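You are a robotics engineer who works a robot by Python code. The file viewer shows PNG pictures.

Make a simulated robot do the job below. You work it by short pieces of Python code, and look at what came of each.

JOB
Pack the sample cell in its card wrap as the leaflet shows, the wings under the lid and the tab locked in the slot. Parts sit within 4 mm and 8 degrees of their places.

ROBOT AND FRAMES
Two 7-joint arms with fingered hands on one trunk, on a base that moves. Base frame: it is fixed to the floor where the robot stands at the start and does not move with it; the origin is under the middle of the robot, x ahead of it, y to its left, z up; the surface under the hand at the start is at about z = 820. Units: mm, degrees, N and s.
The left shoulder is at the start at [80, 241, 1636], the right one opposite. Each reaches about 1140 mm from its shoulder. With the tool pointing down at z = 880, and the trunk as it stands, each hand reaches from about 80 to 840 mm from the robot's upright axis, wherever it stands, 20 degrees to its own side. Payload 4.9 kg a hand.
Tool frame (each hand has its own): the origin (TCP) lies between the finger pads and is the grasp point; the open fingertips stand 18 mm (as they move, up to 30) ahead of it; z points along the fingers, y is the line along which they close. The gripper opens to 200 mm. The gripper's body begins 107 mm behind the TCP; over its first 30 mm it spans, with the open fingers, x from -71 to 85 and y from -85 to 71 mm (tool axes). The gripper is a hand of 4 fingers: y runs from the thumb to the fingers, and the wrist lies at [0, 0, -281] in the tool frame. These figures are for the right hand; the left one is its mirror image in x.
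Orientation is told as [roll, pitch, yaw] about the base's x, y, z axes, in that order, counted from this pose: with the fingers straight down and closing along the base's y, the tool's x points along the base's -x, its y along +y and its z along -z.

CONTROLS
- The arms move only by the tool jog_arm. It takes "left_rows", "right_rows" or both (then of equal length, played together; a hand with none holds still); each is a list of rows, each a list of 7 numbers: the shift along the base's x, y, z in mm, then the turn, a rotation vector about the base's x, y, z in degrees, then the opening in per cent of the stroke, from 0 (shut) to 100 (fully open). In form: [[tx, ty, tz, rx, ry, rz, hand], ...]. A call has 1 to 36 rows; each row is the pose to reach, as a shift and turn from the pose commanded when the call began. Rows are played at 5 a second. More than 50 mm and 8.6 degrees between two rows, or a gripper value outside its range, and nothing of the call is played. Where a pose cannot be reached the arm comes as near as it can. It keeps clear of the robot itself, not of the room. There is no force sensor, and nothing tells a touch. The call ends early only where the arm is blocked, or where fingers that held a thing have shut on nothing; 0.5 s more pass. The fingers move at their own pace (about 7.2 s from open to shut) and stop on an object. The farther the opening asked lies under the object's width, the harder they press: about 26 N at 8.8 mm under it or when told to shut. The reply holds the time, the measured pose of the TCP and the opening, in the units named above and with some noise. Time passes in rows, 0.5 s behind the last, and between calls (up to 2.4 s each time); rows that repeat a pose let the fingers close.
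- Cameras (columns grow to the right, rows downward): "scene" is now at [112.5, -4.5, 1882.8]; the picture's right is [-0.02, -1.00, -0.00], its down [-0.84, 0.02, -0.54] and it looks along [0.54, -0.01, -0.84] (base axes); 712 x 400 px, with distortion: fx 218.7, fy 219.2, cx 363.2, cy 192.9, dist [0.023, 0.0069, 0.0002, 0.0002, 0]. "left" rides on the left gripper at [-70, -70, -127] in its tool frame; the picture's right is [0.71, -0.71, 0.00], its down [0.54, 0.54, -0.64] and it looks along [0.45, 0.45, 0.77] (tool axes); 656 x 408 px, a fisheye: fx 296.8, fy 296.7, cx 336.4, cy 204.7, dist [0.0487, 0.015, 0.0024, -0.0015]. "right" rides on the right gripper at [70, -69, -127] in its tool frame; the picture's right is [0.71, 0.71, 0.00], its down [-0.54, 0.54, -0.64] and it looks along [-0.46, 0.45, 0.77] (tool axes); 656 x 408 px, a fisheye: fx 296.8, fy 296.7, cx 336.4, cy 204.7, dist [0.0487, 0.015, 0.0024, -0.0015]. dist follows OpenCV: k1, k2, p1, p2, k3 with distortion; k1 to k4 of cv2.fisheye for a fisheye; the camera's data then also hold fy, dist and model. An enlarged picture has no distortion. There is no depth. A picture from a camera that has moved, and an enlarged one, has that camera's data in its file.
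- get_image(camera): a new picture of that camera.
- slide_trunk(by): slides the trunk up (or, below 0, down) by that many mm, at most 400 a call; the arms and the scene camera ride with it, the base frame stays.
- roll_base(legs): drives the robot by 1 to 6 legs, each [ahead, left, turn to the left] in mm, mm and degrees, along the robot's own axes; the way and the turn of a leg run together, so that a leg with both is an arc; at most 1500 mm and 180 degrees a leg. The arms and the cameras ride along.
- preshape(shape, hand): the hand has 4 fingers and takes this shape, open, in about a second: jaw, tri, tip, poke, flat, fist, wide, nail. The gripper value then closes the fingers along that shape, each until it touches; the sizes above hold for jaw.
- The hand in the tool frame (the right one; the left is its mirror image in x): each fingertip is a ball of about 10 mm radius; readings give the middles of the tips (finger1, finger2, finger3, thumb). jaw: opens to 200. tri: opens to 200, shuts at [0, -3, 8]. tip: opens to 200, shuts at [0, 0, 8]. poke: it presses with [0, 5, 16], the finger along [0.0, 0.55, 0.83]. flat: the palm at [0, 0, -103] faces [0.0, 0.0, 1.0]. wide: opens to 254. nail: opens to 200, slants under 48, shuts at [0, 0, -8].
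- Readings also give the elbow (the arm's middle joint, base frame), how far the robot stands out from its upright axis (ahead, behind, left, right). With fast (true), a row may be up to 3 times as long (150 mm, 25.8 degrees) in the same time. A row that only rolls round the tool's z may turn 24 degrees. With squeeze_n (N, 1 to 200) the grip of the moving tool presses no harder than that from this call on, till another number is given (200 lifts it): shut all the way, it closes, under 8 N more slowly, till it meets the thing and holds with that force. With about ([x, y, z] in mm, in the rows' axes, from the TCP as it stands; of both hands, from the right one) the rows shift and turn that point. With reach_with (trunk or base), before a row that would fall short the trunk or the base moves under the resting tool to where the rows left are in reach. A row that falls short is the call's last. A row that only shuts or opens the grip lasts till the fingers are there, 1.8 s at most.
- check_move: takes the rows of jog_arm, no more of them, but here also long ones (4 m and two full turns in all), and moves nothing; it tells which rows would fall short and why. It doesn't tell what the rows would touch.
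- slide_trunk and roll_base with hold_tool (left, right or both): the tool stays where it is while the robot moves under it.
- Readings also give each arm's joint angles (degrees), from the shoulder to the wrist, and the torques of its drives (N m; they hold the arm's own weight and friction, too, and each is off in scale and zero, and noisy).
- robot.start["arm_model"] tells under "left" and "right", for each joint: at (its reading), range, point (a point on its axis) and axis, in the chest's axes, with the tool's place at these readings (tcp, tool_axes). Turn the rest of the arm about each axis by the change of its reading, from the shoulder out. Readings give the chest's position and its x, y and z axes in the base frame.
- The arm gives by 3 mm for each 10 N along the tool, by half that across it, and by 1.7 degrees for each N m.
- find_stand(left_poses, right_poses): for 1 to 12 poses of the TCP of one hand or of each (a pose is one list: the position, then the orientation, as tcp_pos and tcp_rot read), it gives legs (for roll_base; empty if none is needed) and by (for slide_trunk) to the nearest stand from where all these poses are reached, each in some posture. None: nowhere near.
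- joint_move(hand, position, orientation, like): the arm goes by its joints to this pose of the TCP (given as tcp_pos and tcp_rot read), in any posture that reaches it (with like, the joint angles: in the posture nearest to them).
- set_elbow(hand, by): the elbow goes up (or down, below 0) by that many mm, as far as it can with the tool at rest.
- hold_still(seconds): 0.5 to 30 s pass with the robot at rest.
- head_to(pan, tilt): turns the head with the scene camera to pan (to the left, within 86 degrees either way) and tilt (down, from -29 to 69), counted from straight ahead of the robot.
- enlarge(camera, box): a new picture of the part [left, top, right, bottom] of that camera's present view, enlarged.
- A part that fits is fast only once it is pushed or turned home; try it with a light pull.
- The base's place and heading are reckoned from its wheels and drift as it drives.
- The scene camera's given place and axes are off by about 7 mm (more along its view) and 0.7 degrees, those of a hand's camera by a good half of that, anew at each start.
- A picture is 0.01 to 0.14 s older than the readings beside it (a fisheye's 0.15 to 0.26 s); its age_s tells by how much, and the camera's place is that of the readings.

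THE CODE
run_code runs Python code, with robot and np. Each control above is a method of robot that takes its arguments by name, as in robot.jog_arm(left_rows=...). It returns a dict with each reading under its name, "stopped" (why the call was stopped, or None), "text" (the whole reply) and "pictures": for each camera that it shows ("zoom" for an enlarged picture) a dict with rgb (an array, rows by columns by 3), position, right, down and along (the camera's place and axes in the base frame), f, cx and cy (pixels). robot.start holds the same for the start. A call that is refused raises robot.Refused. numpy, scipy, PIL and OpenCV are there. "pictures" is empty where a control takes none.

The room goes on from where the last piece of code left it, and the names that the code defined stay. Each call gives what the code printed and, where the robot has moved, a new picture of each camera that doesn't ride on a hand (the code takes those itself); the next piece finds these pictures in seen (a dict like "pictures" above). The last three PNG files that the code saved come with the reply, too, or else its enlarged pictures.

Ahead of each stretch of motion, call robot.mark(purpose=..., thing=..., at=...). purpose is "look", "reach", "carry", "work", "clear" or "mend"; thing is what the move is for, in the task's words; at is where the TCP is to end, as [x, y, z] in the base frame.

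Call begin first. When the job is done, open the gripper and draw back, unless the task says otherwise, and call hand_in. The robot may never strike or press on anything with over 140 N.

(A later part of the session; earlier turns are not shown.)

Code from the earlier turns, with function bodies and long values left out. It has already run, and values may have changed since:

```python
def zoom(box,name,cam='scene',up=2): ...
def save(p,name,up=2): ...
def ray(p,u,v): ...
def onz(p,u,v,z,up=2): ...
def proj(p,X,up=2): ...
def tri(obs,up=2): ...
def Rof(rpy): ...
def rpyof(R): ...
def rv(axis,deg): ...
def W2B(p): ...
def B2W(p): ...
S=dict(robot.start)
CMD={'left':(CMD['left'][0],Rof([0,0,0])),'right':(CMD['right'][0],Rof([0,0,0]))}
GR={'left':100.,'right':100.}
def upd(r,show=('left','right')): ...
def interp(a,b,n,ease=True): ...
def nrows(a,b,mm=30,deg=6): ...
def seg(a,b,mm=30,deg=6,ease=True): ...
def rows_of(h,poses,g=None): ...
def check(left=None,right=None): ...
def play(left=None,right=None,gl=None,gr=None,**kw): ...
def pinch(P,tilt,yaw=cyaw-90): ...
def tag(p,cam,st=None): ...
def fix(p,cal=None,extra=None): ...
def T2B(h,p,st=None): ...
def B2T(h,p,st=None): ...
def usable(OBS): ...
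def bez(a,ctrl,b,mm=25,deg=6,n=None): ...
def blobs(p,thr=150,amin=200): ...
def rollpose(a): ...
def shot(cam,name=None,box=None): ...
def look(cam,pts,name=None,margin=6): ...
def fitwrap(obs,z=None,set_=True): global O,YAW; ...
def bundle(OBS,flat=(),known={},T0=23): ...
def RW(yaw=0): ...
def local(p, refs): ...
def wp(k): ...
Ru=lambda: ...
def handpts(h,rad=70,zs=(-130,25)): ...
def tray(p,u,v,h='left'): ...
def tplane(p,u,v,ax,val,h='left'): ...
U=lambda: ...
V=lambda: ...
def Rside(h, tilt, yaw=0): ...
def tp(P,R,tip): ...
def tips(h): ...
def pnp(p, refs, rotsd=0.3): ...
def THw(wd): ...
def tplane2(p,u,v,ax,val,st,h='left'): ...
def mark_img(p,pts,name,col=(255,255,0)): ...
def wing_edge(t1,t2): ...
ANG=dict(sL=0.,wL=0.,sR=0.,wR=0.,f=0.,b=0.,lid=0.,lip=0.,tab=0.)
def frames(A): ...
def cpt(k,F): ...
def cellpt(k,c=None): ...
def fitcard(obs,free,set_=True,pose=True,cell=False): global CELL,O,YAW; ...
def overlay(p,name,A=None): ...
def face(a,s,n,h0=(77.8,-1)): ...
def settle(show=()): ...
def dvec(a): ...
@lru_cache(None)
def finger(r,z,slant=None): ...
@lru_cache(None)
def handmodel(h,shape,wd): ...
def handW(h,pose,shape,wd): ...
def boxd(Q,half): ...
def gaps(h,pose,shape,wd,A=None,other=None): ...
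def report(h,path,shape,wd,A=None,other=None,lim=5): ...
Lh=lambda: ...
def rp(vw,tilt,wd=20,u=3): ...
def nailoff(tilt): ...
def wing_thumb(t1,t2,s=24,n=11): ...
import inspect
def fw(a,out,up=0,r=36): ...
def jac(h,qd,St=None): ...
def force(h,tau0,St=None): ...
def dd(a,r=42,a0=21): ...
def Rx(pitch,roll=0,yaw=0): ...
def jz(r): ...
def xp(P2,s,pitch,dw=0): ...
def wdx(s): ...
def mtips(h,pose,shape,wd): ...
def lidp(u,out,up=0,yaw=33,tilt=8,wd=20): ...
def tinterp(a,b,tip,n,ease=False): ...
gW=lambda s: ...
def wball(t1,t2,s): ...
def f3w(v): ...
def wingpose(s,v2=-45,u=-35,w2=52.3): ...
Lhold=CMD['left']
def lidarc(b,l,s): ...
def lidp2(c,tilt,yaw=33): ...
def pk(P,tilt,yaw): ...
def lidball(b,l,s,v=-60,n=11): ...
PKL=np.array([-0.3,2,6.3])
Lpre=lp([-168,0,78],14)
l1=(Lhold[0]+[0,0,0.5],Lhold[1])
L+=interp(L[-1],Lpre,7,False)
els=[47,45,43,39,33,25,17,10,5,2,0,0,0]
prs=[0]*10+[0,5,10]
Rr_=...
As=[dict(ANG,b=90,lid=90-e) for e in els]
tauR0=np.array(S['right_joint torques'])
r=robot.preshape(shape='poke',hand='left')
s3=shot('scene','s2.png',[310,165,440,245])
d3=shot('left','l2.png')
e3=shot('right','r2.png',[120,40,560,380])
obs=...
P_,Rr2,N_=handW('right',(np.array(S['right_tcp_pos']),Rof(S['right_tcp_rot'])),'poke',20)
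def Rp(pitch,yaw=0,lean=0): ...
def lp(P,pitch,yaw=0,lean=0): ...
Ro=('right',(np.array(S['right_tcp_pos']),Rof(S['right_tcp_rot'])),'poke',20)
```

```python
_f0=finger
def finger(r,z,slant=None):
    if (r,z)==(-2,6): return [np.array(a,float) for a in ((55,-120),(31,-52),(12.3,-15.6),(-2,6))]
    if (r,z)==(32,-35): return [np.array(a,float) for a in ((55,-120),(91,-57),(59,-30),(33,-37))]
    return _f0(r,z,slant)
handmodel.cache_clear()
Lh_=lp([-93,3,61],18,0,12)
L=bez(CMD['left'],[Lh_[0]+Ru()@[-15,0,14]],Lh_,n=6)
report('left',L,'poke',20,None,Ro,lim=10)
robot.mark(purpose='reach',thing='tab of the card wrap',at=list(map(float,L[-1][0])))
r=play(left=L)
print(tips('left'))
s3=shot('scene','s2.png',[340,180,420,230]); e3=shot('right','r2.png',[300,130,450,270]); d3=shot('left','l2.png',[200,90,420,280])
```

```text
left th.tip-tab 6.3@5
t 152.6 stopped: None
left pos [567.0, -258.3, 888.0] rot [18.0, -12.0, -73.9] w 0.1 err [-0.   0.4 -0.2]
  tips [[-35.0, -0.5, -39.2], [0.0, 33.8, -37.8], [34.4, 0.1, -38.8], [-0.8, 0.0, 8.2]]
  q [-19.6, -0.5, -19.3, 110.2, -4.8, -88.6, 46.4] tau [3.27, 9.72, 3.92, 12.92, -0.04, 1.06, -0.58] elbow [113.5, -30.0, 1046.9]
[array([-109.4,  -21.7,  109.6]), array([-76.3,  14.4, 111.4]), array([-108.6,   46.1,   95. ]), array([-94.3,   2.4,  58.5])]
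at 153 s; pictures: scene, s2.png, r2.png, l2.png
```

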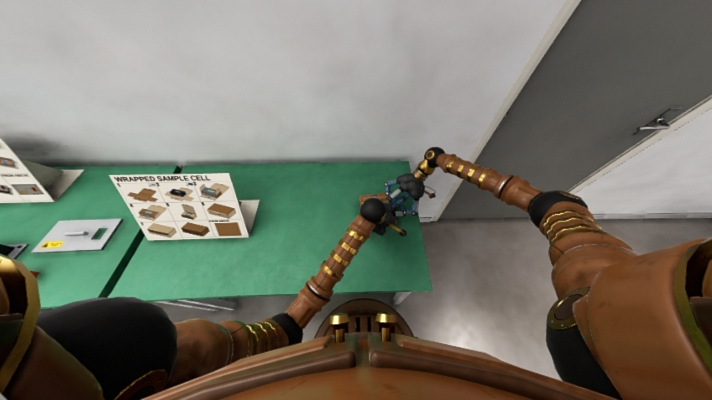

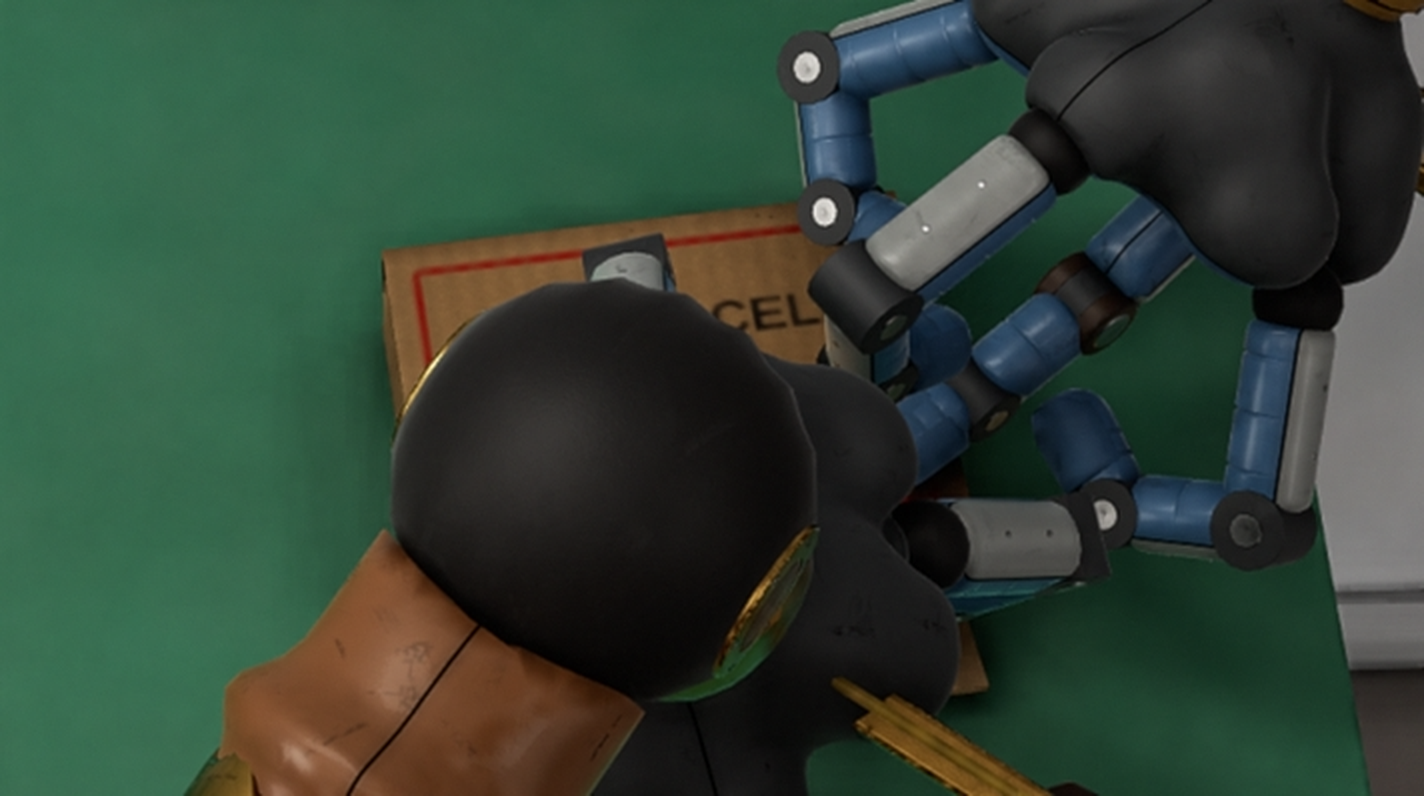

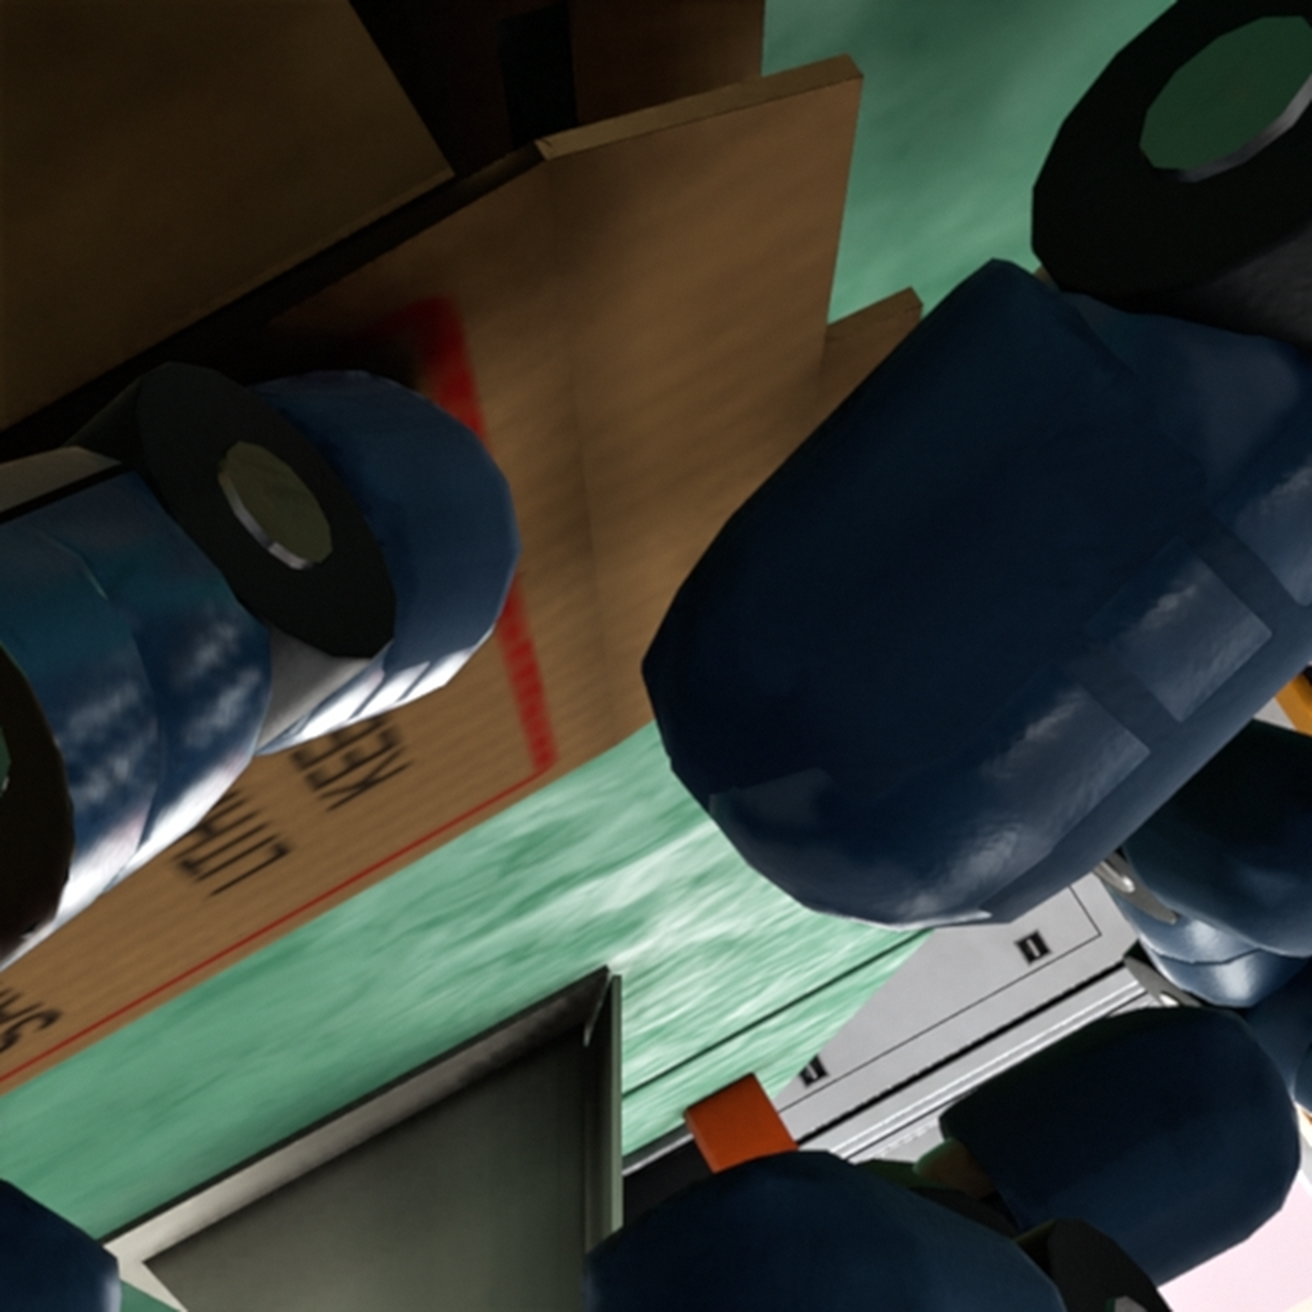

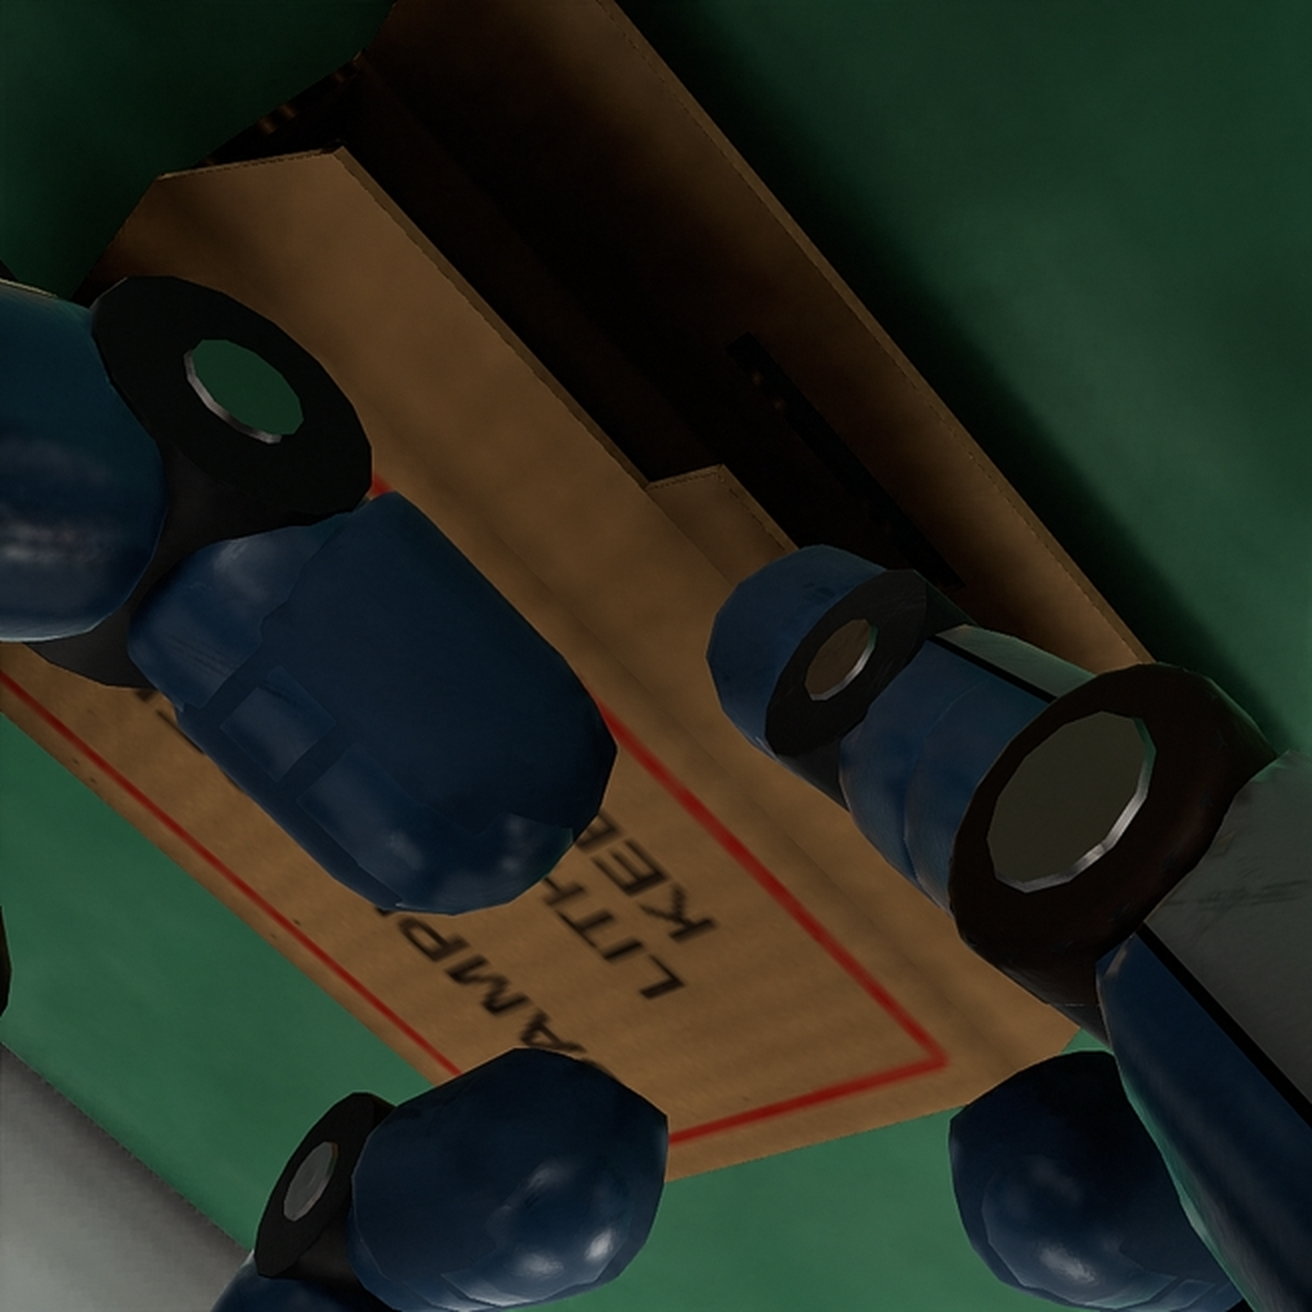

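```python
BL2=[200,90,420,280]; BR2=[300,110,450,250]
d3=shot('left',None,BL2)
obs=[('lipR-',e3,(862,77)),('lidR-',e3,(546,161)),('tabR-',e3,(921,304)),('tabR0-',e3,(825,342)),('sRf-',e3,(455,175)),
 ('lidR-',d3,(158,180)),('lipR-',d3,(333,153)),('tabR0-',d3,(644,489)),('tabR-',d3,(716,473)),('slot1',d3,(750,332)),('backL-',s3,(381,251))]
fitcard(obs,['b','lid','lip','f'],pose=True,set_=False)
for a,b in (((862,77),(333,153)),((546,161),(158,180)),((921,304),(716,473)),((825,342),(644,489))):
    X,e=tri([(fix(e3),*a),(fix(d3),*b)]); print(B2W(X),e, B2W(onz(fix(d3),*b,822+44.7)))
mark_img(d3,[(T2B('left',np.array(S['left_fingertips'][3])),10),(T2B('left',PKL),10),(T2B('left',np.array(S['left_fingertips'][1])),10)],'o1.png')
```

```text
pose d [-1.1  0.8 -0.2] cell [ 3.6  0.2 -0.3] {'b': (89.6, 0.5), 'lid': (92.0, 0.5), 'lip': (-2.1, 0.8), 'f': (11.7, 1.7)} cam shifts {('right', 152.6): array([0.4, 1.8, 0.7]), ('left', 152.6): array([ 0.7,  0.8, -0.7]), ('scene', 152.6): array([-0.2, -0.4, -0.1])} worst lipR- 1.5
[-81.3 -63.3  43. ] [0.5, 0.5] [-83.5 -63.2  44.7]
[-59.3 -75.1  42.7] [0.6, 0.6] [-62.4 -74.7  44.7]
[-90.7 -15.1  42.9] [0.5, 0.5] [-92.8 -15.7  44.7]
[-81.5 -18.3  42.8] [0.4, 0.4] [-83.8 -18.8  44.7]
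at 153 s; pictures: o1.png
```

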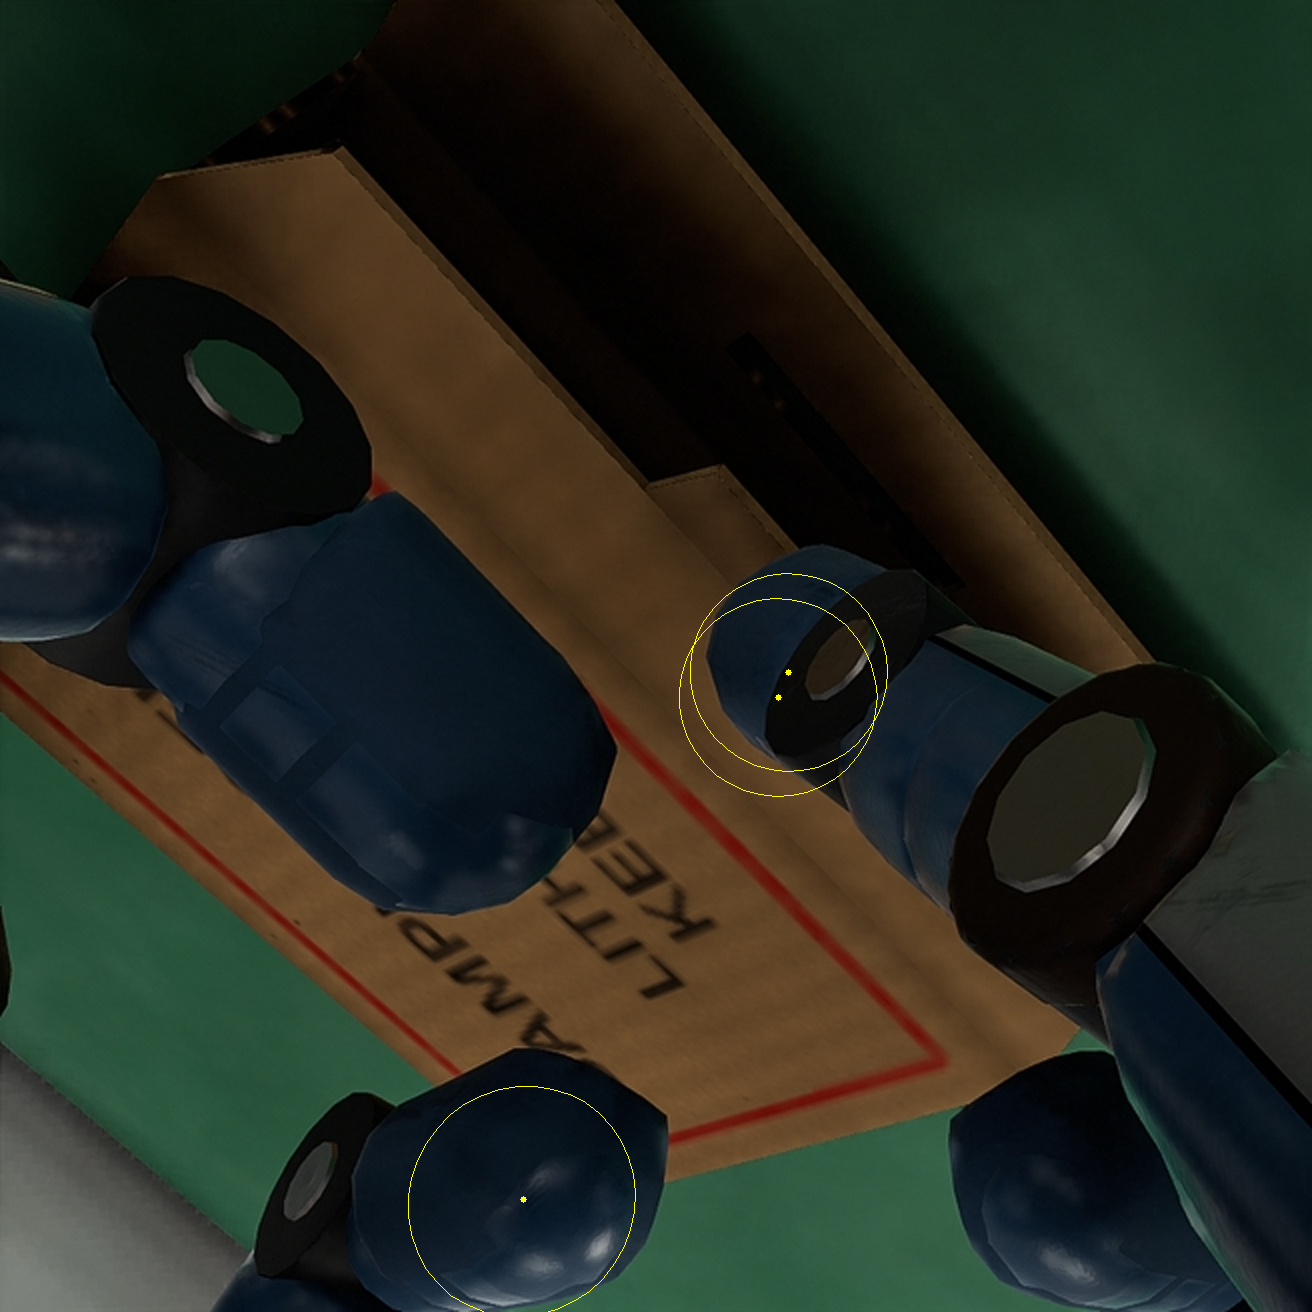

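```python
import itertools
PKL=np.array([0,-1.2,7.8])
def simcurl(path,nst=700,init=(0,0,0,0),verbose=True):
    sc=np.array(list(itertools.product((1,3.9),(0.45,0.8,1.2),(-1.5,0,1.5),(-1.5,1.5))))
    kl=72.; kt=kl/sc[:,0]; mu=sc[:,1]; off=sc[:,2:4]; N=len(sc)
    a=np.full(N,np.radians(init[0]),float); t=np.full(N,np.radians(init[1]),float); am=np.full(N,np.radians(init[2]),float); tm=np.full(N,np.radians(init[3]),float); ft=np.zeros(N); K=2.5
    path=np.array(path,float); Cp=path[0,:2]+off; psp=np.radians(path[0,2]); da=np.zeros(N); dt=np.zeros(N); log=[]
    cr=lambda p,q:p[:,0]*q[:,1]-p[:,1]*q[:,0]; perp=lambda p:np.stack([-p[:,1],p[:,0]],1)
    for i in range(1,len(path)):
        for k in range(nst):
            x=path[i-1]+(path[i]-path[i-1])*(k+1)/nst; C=x[:2]+off; ps=np.radians(x[2])
            e1=np.stack([np.cos(a),np.sin(a)],1); E=22.8*e1; e2=np.stack([np.cos(a+t),np.sin(a+t)],1)
            q2=E+np.clip(((C-E)*e2).sum(1),0,9.2)[:,None]*e2+np.clip(((C-E)*perp(e2)).sum(1),-1,1)[:,None]*perp(e2)
            q1=np.clip((C*e1).sum(1),0,22.8)[:,None]*e1+np.clip((C*perp(e1)).sum(1),-1,1)[:,None]*perp(e1)
            on2=np.linalg.norm(C-q2,axis=1)<=np.linalg.norm(C-q1,axis=1); q=np.where(on2[:,None],q2,q1)
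            d=np.linalg.norm(q-C,axis=1)+1e-9; n=(q-C)/d[:,None]; fn=K*np.maximum(0,10-d); tg=perp(n)
            vb=(C-Cp)+(ps-psp)*perp(q-C); vc=da[:,None]*perp(q)+(dt*on2)[:,None]*perp(q-E)
            ft=np.clip(ft+K*((vb-vc)*tg).sum(1),-mu*fn,mu*fn); F=fn[:,None]*n+ft[:,None]*tg
            Ma=cr(q,F)-kl*(a-.52*am); Mt=cr(q-E,F)*on2-kt*(t-.52*tm)
            J1=perp(q); J2=perp(q-E)*on2[:,None]; A11=K*(J1*J1).sum(1)+kl+60; A12=K*(J1*J2).sum(1); A22=K*(J2*J2).sum(1)+kt+60; det=A11*A22-A12**2
            da=.6*(A22*Ma-A12*Mt)/det; dt=.6*(A11*Mt-A12*Ma)/det; a=a+da; t=t+dt; am=np.maximum(am,a); tm=np.maximum(tm,t); Cp=C; psp=ps
        log.append(np.stack([np.degrees(a),np.degrees(t),np.linalg.norm(F,axis=1),((q-E)*e2).sum(1)],1))
    if verbose:
        for r_ in (1,3.9):
            for m in (0.45,0.8,1.2):
                s=(sc[:,0]==r_)&(sc[:,1]==m); print(r_,m,'tmax',np.degrees(tm[s]).round(),'amax',np.degrees(am[s]).mean().round(),'end a',log[-1][s,0].round(),'F',log[-1][s,2].round())
    return sc,np.array(log)
pa=[(33,-12,18),(33,5,16),(33,15,15),(33,22,15),(31,16.5,22),(29,11,32),(26,7,44),(22.5,5,56)]
sc,lg=simcurl(pa)
pb=[(33,-12,18),(33,5,16),(33,15,15),(33,22,15),(30,19,24),(27,15,36),(24,11,48),(21,8,60)]
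sc,lg2=simcurl(pb)
pc_=[(34.5,-12,18),(34.5,5,16),(34.5,13,15),(34,19,15),(30,17,24),(27,14,36),(24,11,48),(21,8,60)]
sc,lg3=simcurl(pc_)
```

```text
1 0.45 tmax [14. 15. 13. 18. 13. 56.] amax 42.0 end a [ 39.  45.  37.  43.  34. -12.] F [1. 2. 1. 1. 1. 2.]
1 0.8 tmax [ 15.  20.  15. 119.  31.  82.] amax 42.0 end a [ 39.  45.  37. -18.  34. -14.] F [1. 2. 1. 2. 1. 2.]
1 1.2 tmax [ 16. 141.  22. 124. 120.  92.] amax 42.0 end a [ 39. -21.  37. -19. -34. -16.] F [2. 9. 2. 2. 8. 2.]
3.9 0.45 tmax [168. 160.  61. 127. 132.  38.] amax 33.0 end a [-21. -16.  36. -29. -33. -10.] F [4. 3. 1. 3. 4. 1.]
3.9 0.8 tmax [170. 159. 157. 134. 135.  35.] amax 33.0 end a [-20. -16. -23. -27. -32. -10.] F [5. 3. 3. 3. 4. 2.]
3.9 1.2 tmax [171. 161. 157. 138. 137.  45.] amax 34.0 end a [-19. -15. -23. -26. -31. -11.] F [6. 3. 3. 3. 4. 2.]
1 0.45 tmax [14. 16. 14. 20. 14. 53.] amax 47.0 end a [49. 54. 45. 51. 43. -4.] F [2. 2. 2. 2. 1. 1.]
1 0.8 tmax [ 15.  21.  16. 126. 126.  90.] amax 44.0 end a [ 49.  54.  45. -11. -19.  -8.] F [2. 2. 2. 1. 2. 1.]
1 1.2 tmax [ 17. 145.  26. 130. 128.  99.] amax 43.0 end a [ 48. -11.  45. -13. -26. -10.] F [ 3. 10.  2.  2.  9.  1.]
3.9 0.45 tmax [169. 161. 163. 134. 141.  38.] amax 32.0 end a [-14.  -8. -14. -20. -24.  -3.] F [4. 3. 4. 3. 3. 1.]
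3.9 0.8 tmax [170. 163. 163. 141. 145.  35.] amax 33.0 end a [-13.  -7. -14. -17. -22.  -3.] F [4. 3. 4. 3. 3. 1.]
3.9 1.2 tmax [172. 164. 164. 144. 146.  35.] amax 34.0 end a [-12.  -6. -13. -16. -21.  -3.] F [6. 4. 4. 3. 3. 1.]
1 0.45 tmax [ 13.  14.  13.  14.  12. 110.] amax 46.0 end a [ 49.  54.  45.  51.  43. -10.] F [2. 2. 2. 2. 1. 1.]
1 0.8 tmax [ 13.  16.  13.  21.  15. 118.] amax 46.0 end a [ 49.  54.  45.  51.  43. -13.] F [2. 2. 2. 2. 2. 1.]
1 1.2 tmax [ 15.  21.  16. 139. 136. 122.] amax 43.0 end a [ 48.  54.  45. -11. -20. -14.] F [3. 3. 2. 9. 9. 2.]
3.9 0.45 tmax [168. 162. 163. 154. 157. 125.] amax 30.0 end a [-14.  -7. -14.  -9. -13. -21.] F [4. 3. 4. 3. 4. 3.]
3.9 0.8 tmax [170. 164. 165. 155. 154. 132.] amax 31.0 end a [-13.  -5. -12.  -8. -16. -19.] F [4. 4. 5. 3. 3. 3.]
3.9 1.2 tmax [172. 167. 167. 156. 154. 135.] amax 31.0 end a [-12.  -4. -11.  -7. -15. -18.] F [5. 5. 6. 3. 3. 3.]
at 153 s; pictures: none, as the robot has not moved
```

```python
HG=np.array([-58.8,42.])
def cp(x,y,pitch,v=3,lean=12): return lp([HG[0]-x,v,HG[1]-y],pitch,0,lean)
L=[cp(33.7,y,16) for y in (-11,-4,4,11,17)]
report('left',L,'poke',20,dict(ANG,lip=30,tab=30),Ro,lim=8)
robot.mark(purpose='work',thing='tab of the card wrap',at=list(map(float,cp(21,8,58)[0])))
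r=play(left=L)
print(tips('left'))
e3=shot('right','r2.png',BR2); d3=shot('left','l2.png',BL2)
```

```text
left th.tip-tab -3.0@4; th.tip-lip 1.6@3; th.dist-tab 2.7@4; th.dist-lip 6.1@4; th.tip-f 7.2@4
t 154.1 stopped: None
left pos [570.1, -258.4, 854.1] rot [15.8, -12.0, -73.9] w 0.1 err [-0.1 -0.9 -0.6]
  tips [[-35.0, -0.5, -39.2], [0.0, 33.8, -37.8], [34.4, 0.1, -38.8], [-0.1, -1.7, 8.3]]
  q [-19.1, -0.1, -18.7, 105.6, -2.8, -85.8, 45.5] tau [2.86, 9.92, 3.55, 13.75, 0.07, 1.04, -0.5] elbow [117.5, -29.8, 1047.9]
[array([-105. ,  -22.6,   76.1]), array([-71.6,  13.3,  76.7]), array([-104.2,   45.3,   61.5]), array([-93.2,   2. ,  23.9])]
at 154 s; pictures: scene, r2.png, l2.png
```

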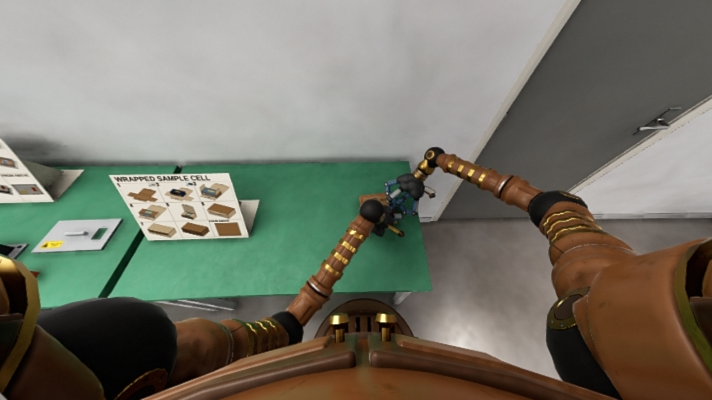

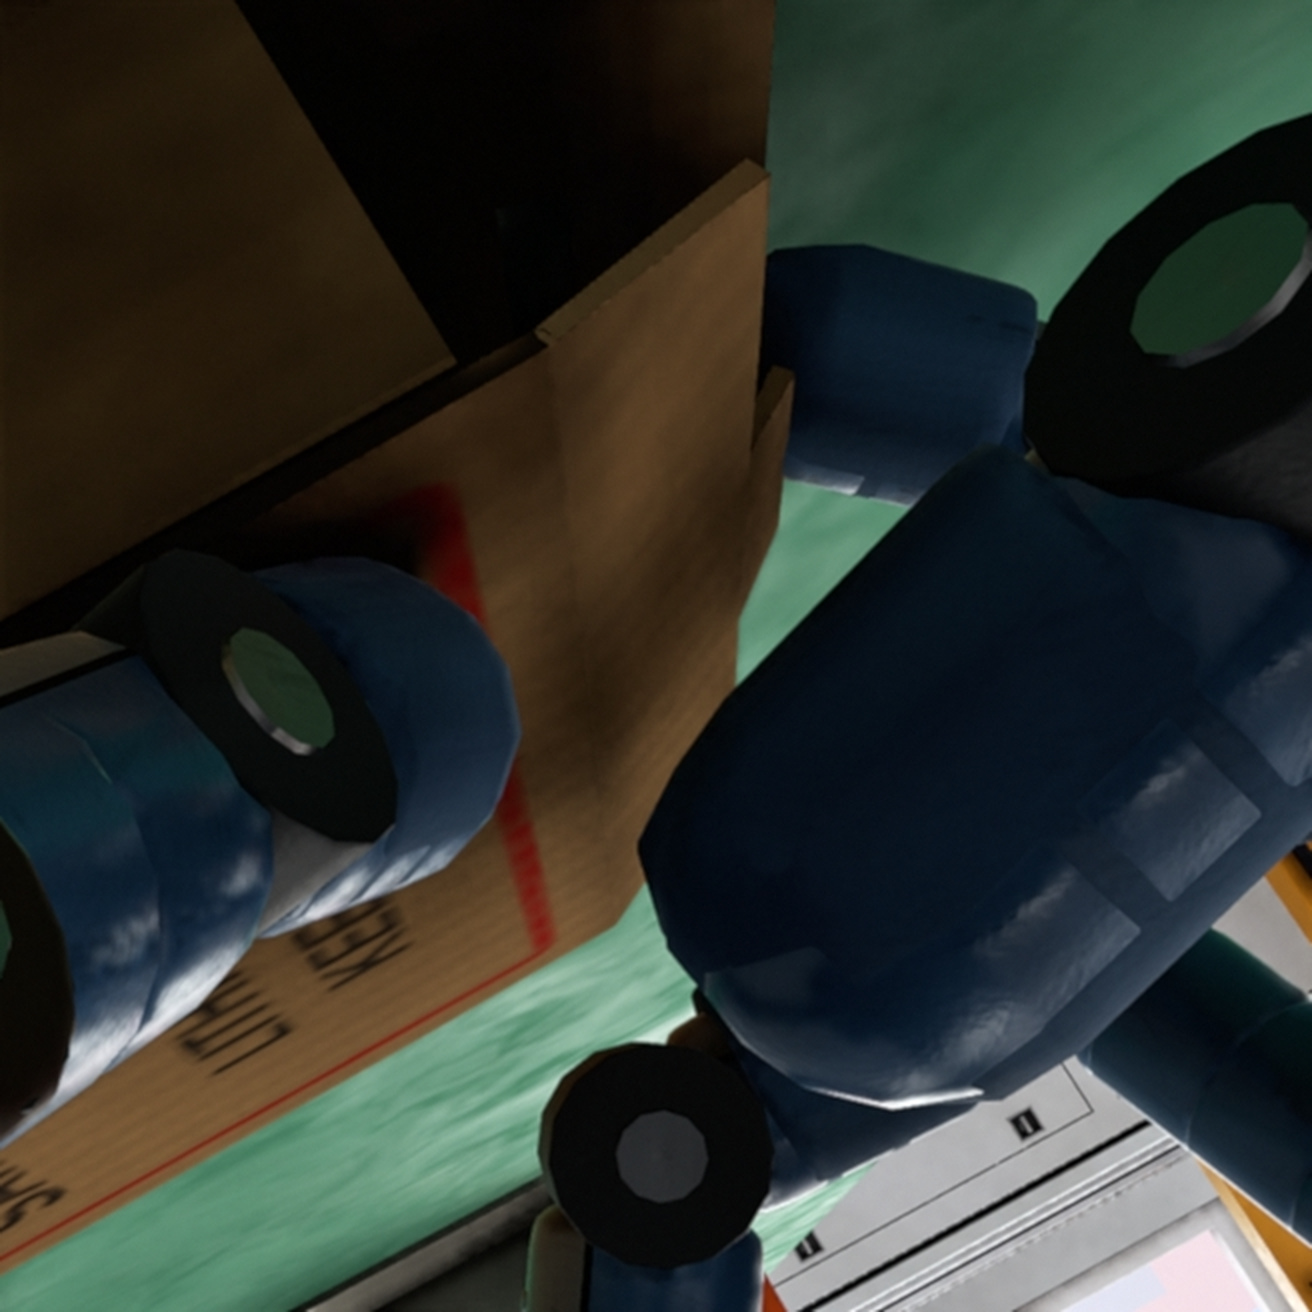

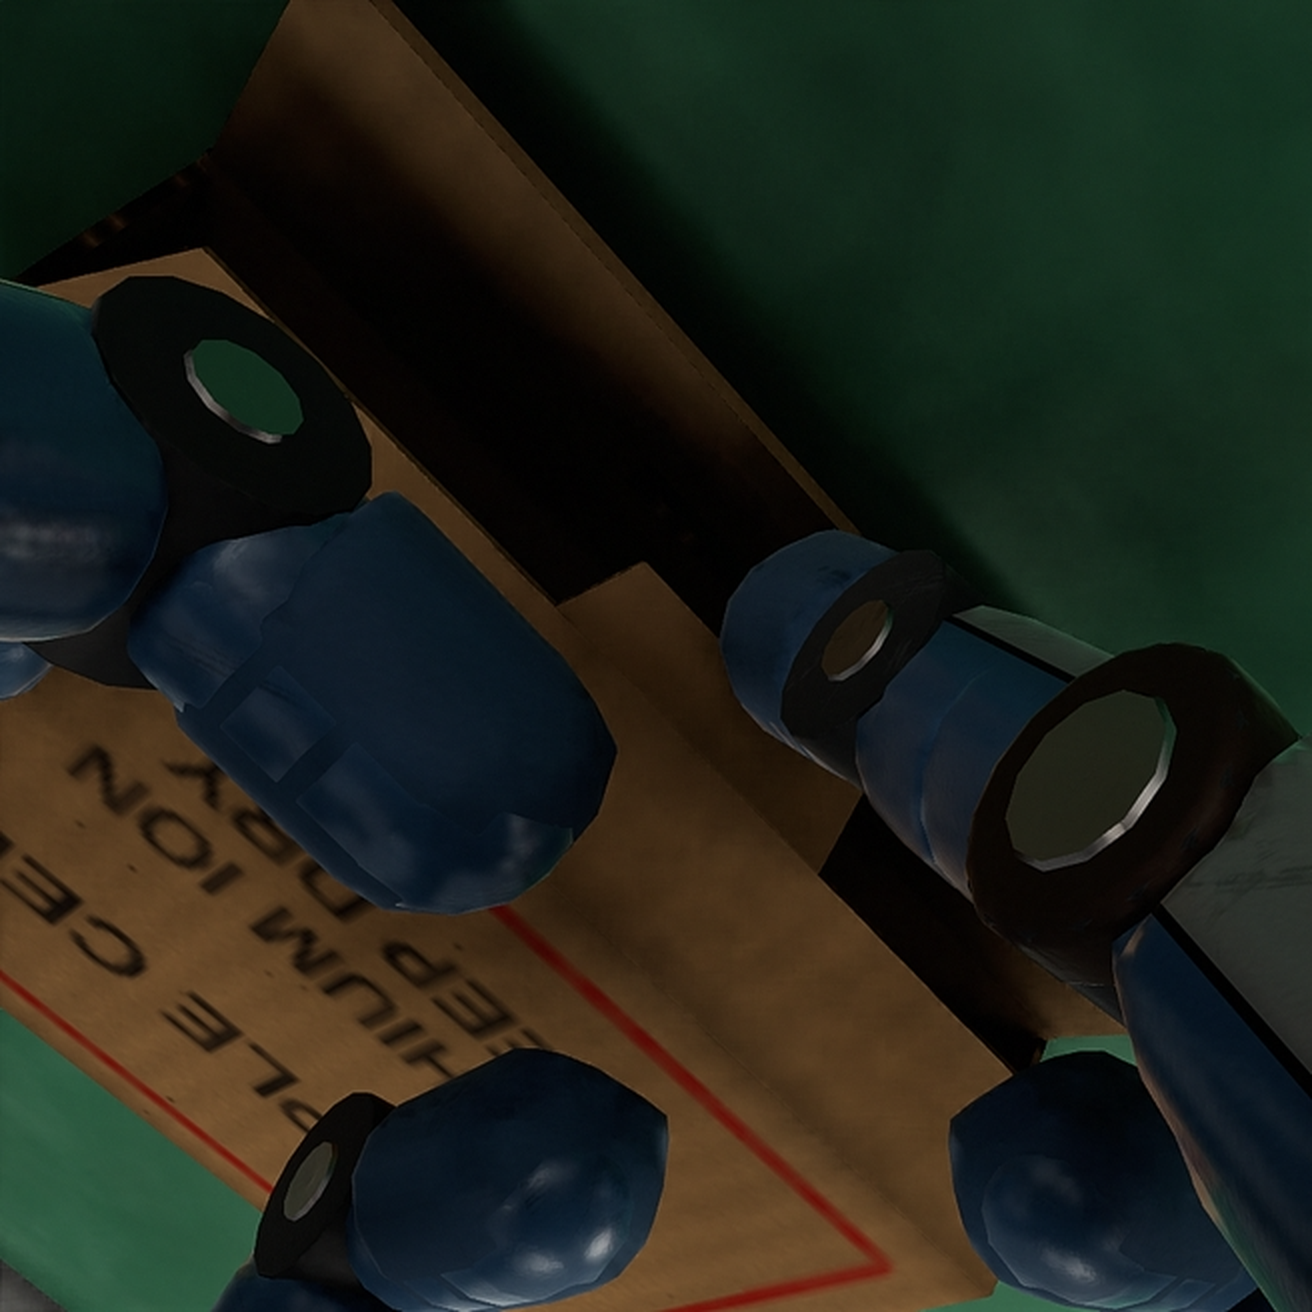

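```python
ANG.update(lip=35,tab=20)
obs=[('lipR-',e3,(768,176)),('lidR-',e3,(548,346)),('tabR-',e3,(794,374)),('tabR0-',e3,(752,456)),('sRf-',e3,(458,361)),('tabL-',e3,(777,524)),('lidL-',e3,(617,922)),
 ('lipR-',d3,(201,248)),('tabR0-',d3,(556,605)),('tabR-',d3,(644,562)),('tabL0-',d3,(818,876)),('lidL-',d3,(993,1294)),('backL-',s3,(381,251))]
fitcard(obs,['b','lid','lip','tab'],pose=True,set_=False)
for a,b in (((768,176),(201,248)),((794,374),(644,562)),((752,456),(556,605)),((617,922),(993,1294))):
    X,e=tri([(fix(e3),*a),(fix(d3),*b)]); print(B2W(X),e)
mark_img(e3,[(T2B('left',np.array(S['left_fingertips'][3])),10),(T2B('left',np.array([0,-15.5,-14])),10)],'o1.png')
```

```text
pose d [-1.1  0.7  0.2] cell [ 3.6  0.2 -0.3] {'b': (89.1, 0.5), 'lid': (92.2, 0.5), 'lip': (21.2, 0.8), 'tab': (15.5, 2.4)} cam shifts {('right', 154.1): array([-0.3,  3.1,  0.3]), ('left', 154.1): array([ 0.9,  0.5, -1.1]), ('scene', 152.6): array([-0.1, -0.5, -0. ])} worst lidR- 2.1
[-79.7 -63.5  34.4] [0.8, 0.8]
[-87.3 -16.5  28.9] [0.9, 0.9]
[-79.9 -19.2  34.4] [0.9, 0.9]
[-59.4  77.8  42.8] [0.4, 0.4]
at 154 s; pictures: o1.png
```

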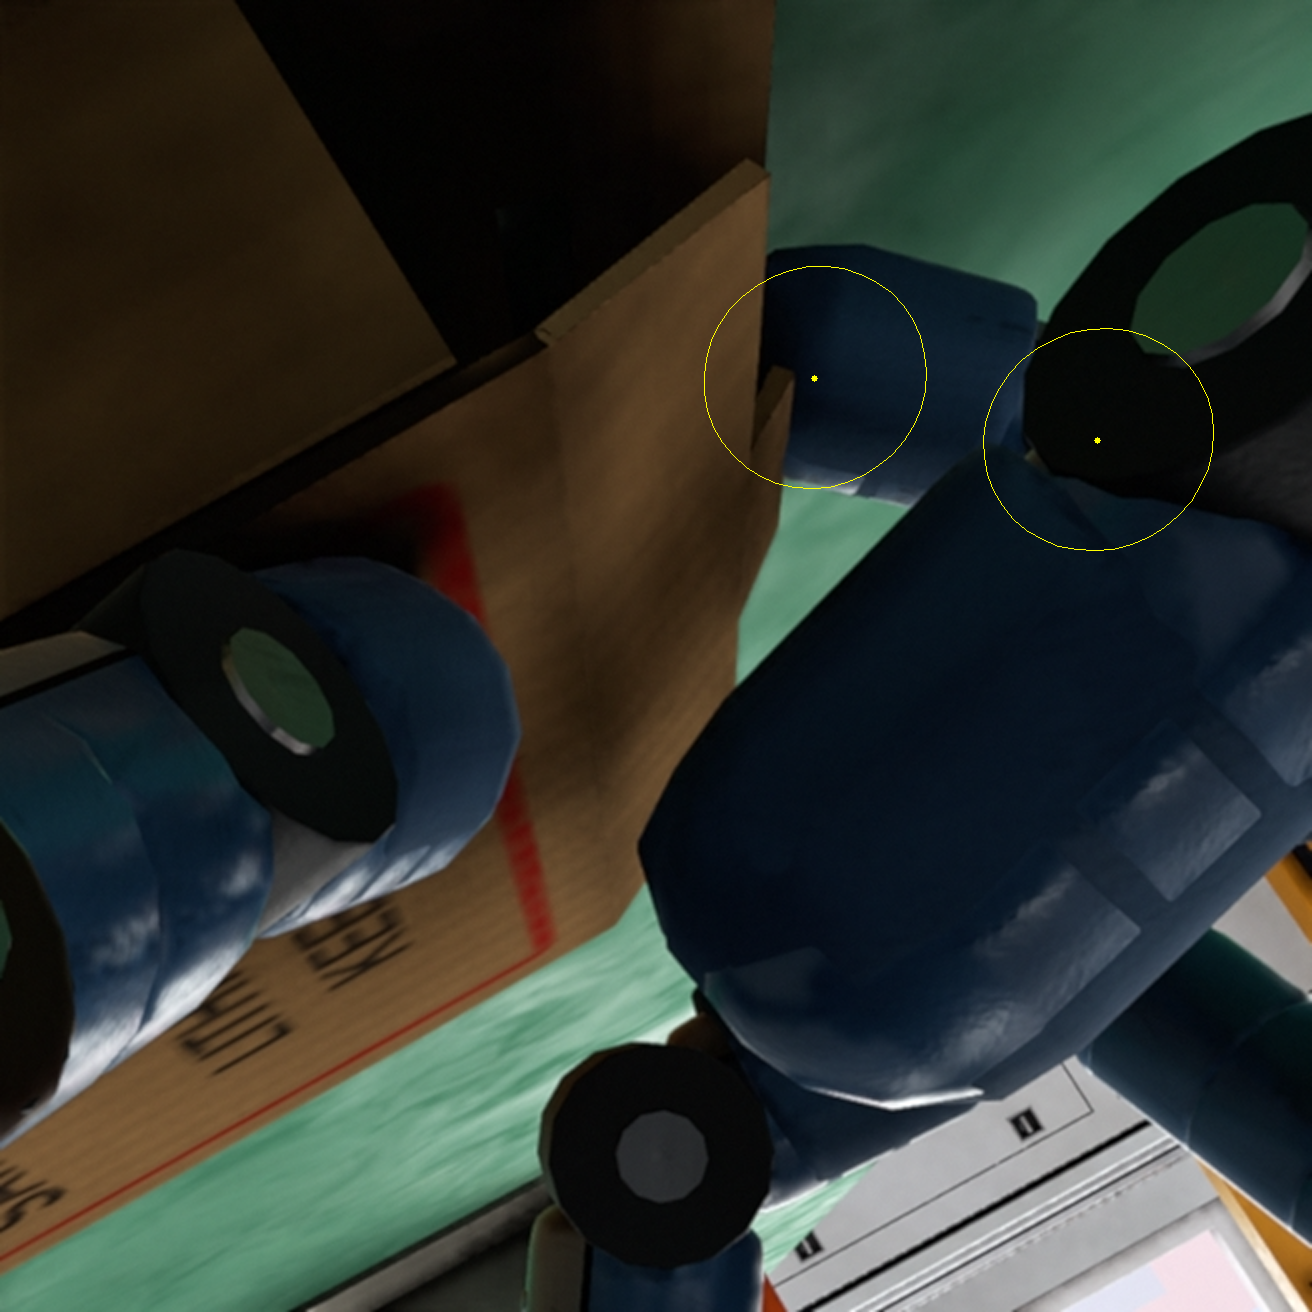

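```python
src=inspect.getsource(simcurl).replace('(1,3.9)','(1.5,3)').replace('(-1.5,0,1.5),(-1.5,1.5)','(-1,0,1),(-1,1)'); exec(src)
def cpath(T,psi,n0=38): return [(x+10*np.cos(np.radians(n0+p)),y+10*np.sin(np.radians(n0+p)),16+p) for (x,y),p in zip(T,psi)]
pa=cpath([(28.4,13.5),(24.5,13.2),(21,11.5),(18,9),(15.5,6),(13.5,3.5)],[0,3,9,17,25,33]); print(np.round(pa,1))
sc,lg=simcurl([pa[0]]+pa,init=(23,15,29,22))
print(np.round(np.median(lg,axis=1),0))
```

```text
[[36.3 19.7 16. ]
 [32.  19.8 19. ]
 [27.8 18.8 25. ]
 [23.7 17.2 33. ]
 [20.  14.9 41. ]
 [16.8 13.  49. ]]
1.5 0.45 tmax [117.  37. 123.  22.  22.  22.] amax 29.0 end a [ 5. 10.  2. 10.  4.  9.] F [1. 0. 1. 0. 1. 0.]
1.5 0.8 tmax [136. 110. 139.  22. 141.  22.] amax 29.0 end a [ 2.  8. -1. 10. -4.  9.] F [1. 0. 1. 0. 1. 0.]
1.5 1.2 tmax [145. 128. 148.  22. 149.  22.] amax 29.0 end a [-1.  5. -4. 10. -6.  9.] F [1. 0. 1. 1. 7. 1.]
3 0.45 tmax [147.  22. 150.  22.  22.  22.] amax 29.0 end a [ 2. 10. -0. 10.  4.  9.] F [1. 0. 1. 0. 1. 0.]
3 0.8 tmax [159. 145. 161.  22. 160.  22.] amax 29.0 end a [-14.   3.  -4.  10.  -1.   9.] F [2. 1. 4. 0. 4. 0.]
3 1.2 tmax [165. 153. 163.  22. 160.  22.] amax 29.0 end a [-0. -1. -0. 10. -1.  9.] F [5. 3. 4. 1. 4. 1.]
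[[ 17.  18.   1.   9.]
 [ 13.  56.   2.   9.]
 [  8.  87.   2.   9.]
 [  3. 109.   3.   9.]
 [  1.  56.   1.   9.]
 [  4.  60.   1.   7.]]
at 154 s; pictures: none, as the robot has not moved
```

```python
src2=src.replace('Cp=path[0,:2]+off','Cp=path[0,:2]+0*off').replace('C=x[:2]+off','C=x[:2]+1.5*off*min(1,(i-1+k/nst)/3)'); exec(src2)
for T,psi in (([(28.4,13.5),(24.5,13.2),(21,11.5),(18,9),(15.5,6),(13.5,3.5)],[0,3,9,17,25,33]),
              ([(28.4,13.5),(25,11.5),(21.5,9),(18.5,6),(15.5,3),(13,0.5)],[0,0,3,9,17,26]),
              ([(28.4,13.5),(25,11),(21.5,8),(18.5,4.5),(15.5,1.5),(13,-1)],[0,0,2,7,14,22])):
    pa=cpath(T,psi); print(np.round(pa,1).tolist()); sc,lg=simcurl(pa,init=(23,15,29,22)); print(np.round(np.median(lg,axis=1),0).tolist())
```

```text
[[36.3, 19.7, 16.0], [32.0, 19.8, 19.0], [27.8, 18.8, 25.0], [23.7, 17.2, 33.0], [20.0, 14.9, 41.0], [16.8, 13.0, 49.0]]
1.5 0.45 tmax [116. 114. 106. 104.  95.  92.] amax 29.0 end a [3. 9. 3. 8. 1. 6.] F [1. 0. 1. 0. 1. 0.]
1.5 0.8 tmax [136. 135. 130. 129. 121. 121.] amax 29.0 end a [ 2.  5. -0.  3. -2.  2.] F [1. 0. 1. 1. 1. 1.]
1.5 1.2 tmax [146. 145. 141. 140. 134. 134.] amax 29.0 end a [-0.  3. -3.  0. -5. -2.] F [1. 1. 1. 1. 1. 1.]
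3 0.45 tmax [47. 43. 47. 43. 48. 43.] amax 29.0 end a [ 3. 12.  3. 11.  2. 11.] F [1. 0. 1. 0. 1. 0.]
3 0.8 tmax [160. 153. 159. 152. 150. 144.] amax 29.0 end a [-0.  3. -6.  1. -9. -1.] F [1. 1. 4. 3. 3. 3.]
3 1.2 tmax [166. 161. 160. 153. 150. 144.] amax 29.0 end a [-4.  7. -5.  3. -9. -1.] F [4. 5. 4. 4. 3. 3.]
[[13.0, 59.0, 3.0, 9.0], [9.0, 91.0, 4.0, 9.0], [5.0, 107.0, 3.0, 9.0], [1.0, 127.0, 3.0, 9.0], [2.0, 67.0, 1.0, 9.0]]
[[36.3, 19.7, 16.0], [32.9, 17.7, 16.0], [29.0, 15.6, 19.0], [25.3, 13.3, 25.0], [21.2, 11.2, 33.0], [17.4, 9.5, 42.0]]
1.5 0.45 tmax [130. 131. 121. 123. 109. 113.] amax 29.0 end a [-8.  1. -8. -1. -8. -3.] F [2. 1. 2. 1. 2. 1.]
1.5 0.8 tmax [145. 145. 139. 140. 131. 133.] amax 29.0 end a [ -8.  -2.  -9.  -4. -11.  -6.] F [3. 1. 2. 1. 1. 1.]
1.5 1.2 tmax [153. 152. 148. 149. 142. 143.] amax 29.0 end a [ -9.  -4. -11.  -7. -13. -12.] F [3. 1. 1. 1. 1. 6.]
3 0.45 tmax [162. 154. 163. 152. 154. 149.] amax 29.0 end a [ -8.  -0. -17.  -3. -19. -11.] F [2. 1. 3. 1. 3. 3.]
3 0.8 tmax [169. 163. 167. 163. 156. 153.] amax 29.0 end a [-14. -11. -13.  -4. -17.  -8.] F [4. 3. 4. 4. 3. 3.]
3 1.2 tmax [173. 168. 167. 163. 156. 153.] amax 29.0 end a [-11.  -2. -13.  -4. -17.  -8.] F [5. 5. 4. 4. 3. 3.]
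[[9.0, 63.0, 3.0, 9.0], [1.0, 94.0, 4.0, 9.0], [-5.0, 118.0, 4.0, 9.0], [-8.0, 137.0, 3.0, 9.0], [-8.0, 76.0, 3.0, 9.0]]
[[36.3, 19.7, 16.0], [32.9, 17.2, 16.0], [29.2, 14.4, 18.0], [25.6, 11.6, 23.0], [21.7, 9.4, 30.0], [18.0, 7.7, 38.0]]
1.5 0.45 tmax [133. 135. 124. 128. 112. 117.] amax 29.0 end a [-14.  -4. -13.  -6. -13.  -7.] F [3. 2. 2. 1. 2. 1.]
1.5 0.8 tmax [148. 148. 142. 144. 133. 137.] amax 29.0 end a [-14.  -6. -14.  -9. -16. -11.] F [3. 1. 2. 1. 1. 1.]
1.5 1.2 tmax [155. 155. 150. 152. 143. 144.] amax 29.0 end a [-14.  -8. -17. -21. -28. -17.] F [4. 1. 2. 5. 6. 6.]
3 0.45 tmax [169. 160. 168. 161. 155. 153.] amax 29.0 end a [-20.  -5. -18. -13. -23. -14.] F [4. 1. 4. 3. 4. 3.]
3 0.8 tmax [174. 167. 169. 165. 157. 155.] amax 29.0 end a [-16. -10. -17.  -8. -22. -12.] F [4. 4. 4. 4. 4. 3.]
3 1.2 tmax [176. 171. 169. 165. 157. 155.] amax 29.0 end a [-15.  -6. -17.  -8. -22. -12.] F [5. 5. 4. 4. 4. 3.]
[[8.0, 65.0, 4.0, 9.0], [-2.0, 97.0, 4.0, 9.0], [-9.0, 120.0, 4.0, 9.0], [-12.0, 138.0, 3.0, 9.0], [-14.0, 144.0, 3.0, 9.0]]
at 154 s; pictures: none, as the robot has not moved
```

```python
L=[cp(x-2.6,y-2.7,p) for x,y,p in ((34,17.9,16),(31.2,15.8,17),(28.3,13.7,19),(25.3,11.5,23))]
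robot.mark(purpose='work',thing='tab of the card wrap',at=list(map(float,cp(15.5,5,38)[0])))
r=play(left=L)
print(tips('left'))
s3=shot('scene',None,[340,180,420,230]); e3=shot('right','r2.png',BR2); d3=shot('left','l2.png',BL2)
```

```text
t 155.5 stopped: None
left pos [579.2, -254.9, 862.1] rot [22.8, -11.7, -73.6] w 0.1 err [-0.7 -0.1 -0.6]
  tips [[-35.0, -0.5, -39.2], [0.0, 33.8, -37.8], [34.4, 0.1, -38.8], [0.1, -0.5, 7.4]]
  q [-20.0, -1.9, -19.6, 106.9, -9.4, -81.0, 48.0] tau [3.6, 10.88, 5.24, 14.23, -1.06, 2.09, -0.49] elbow [103.8, -30.4, 1047.6]
[array([-99.7, -22.4,  82.4]), array([-67.6,  14.4,  87. ]), array([-99.2,  45.5,  68.2]), array([-81.7,   3.3,  33.2])]
at 156 s; pictures: scene, r2.png, l2.png
```

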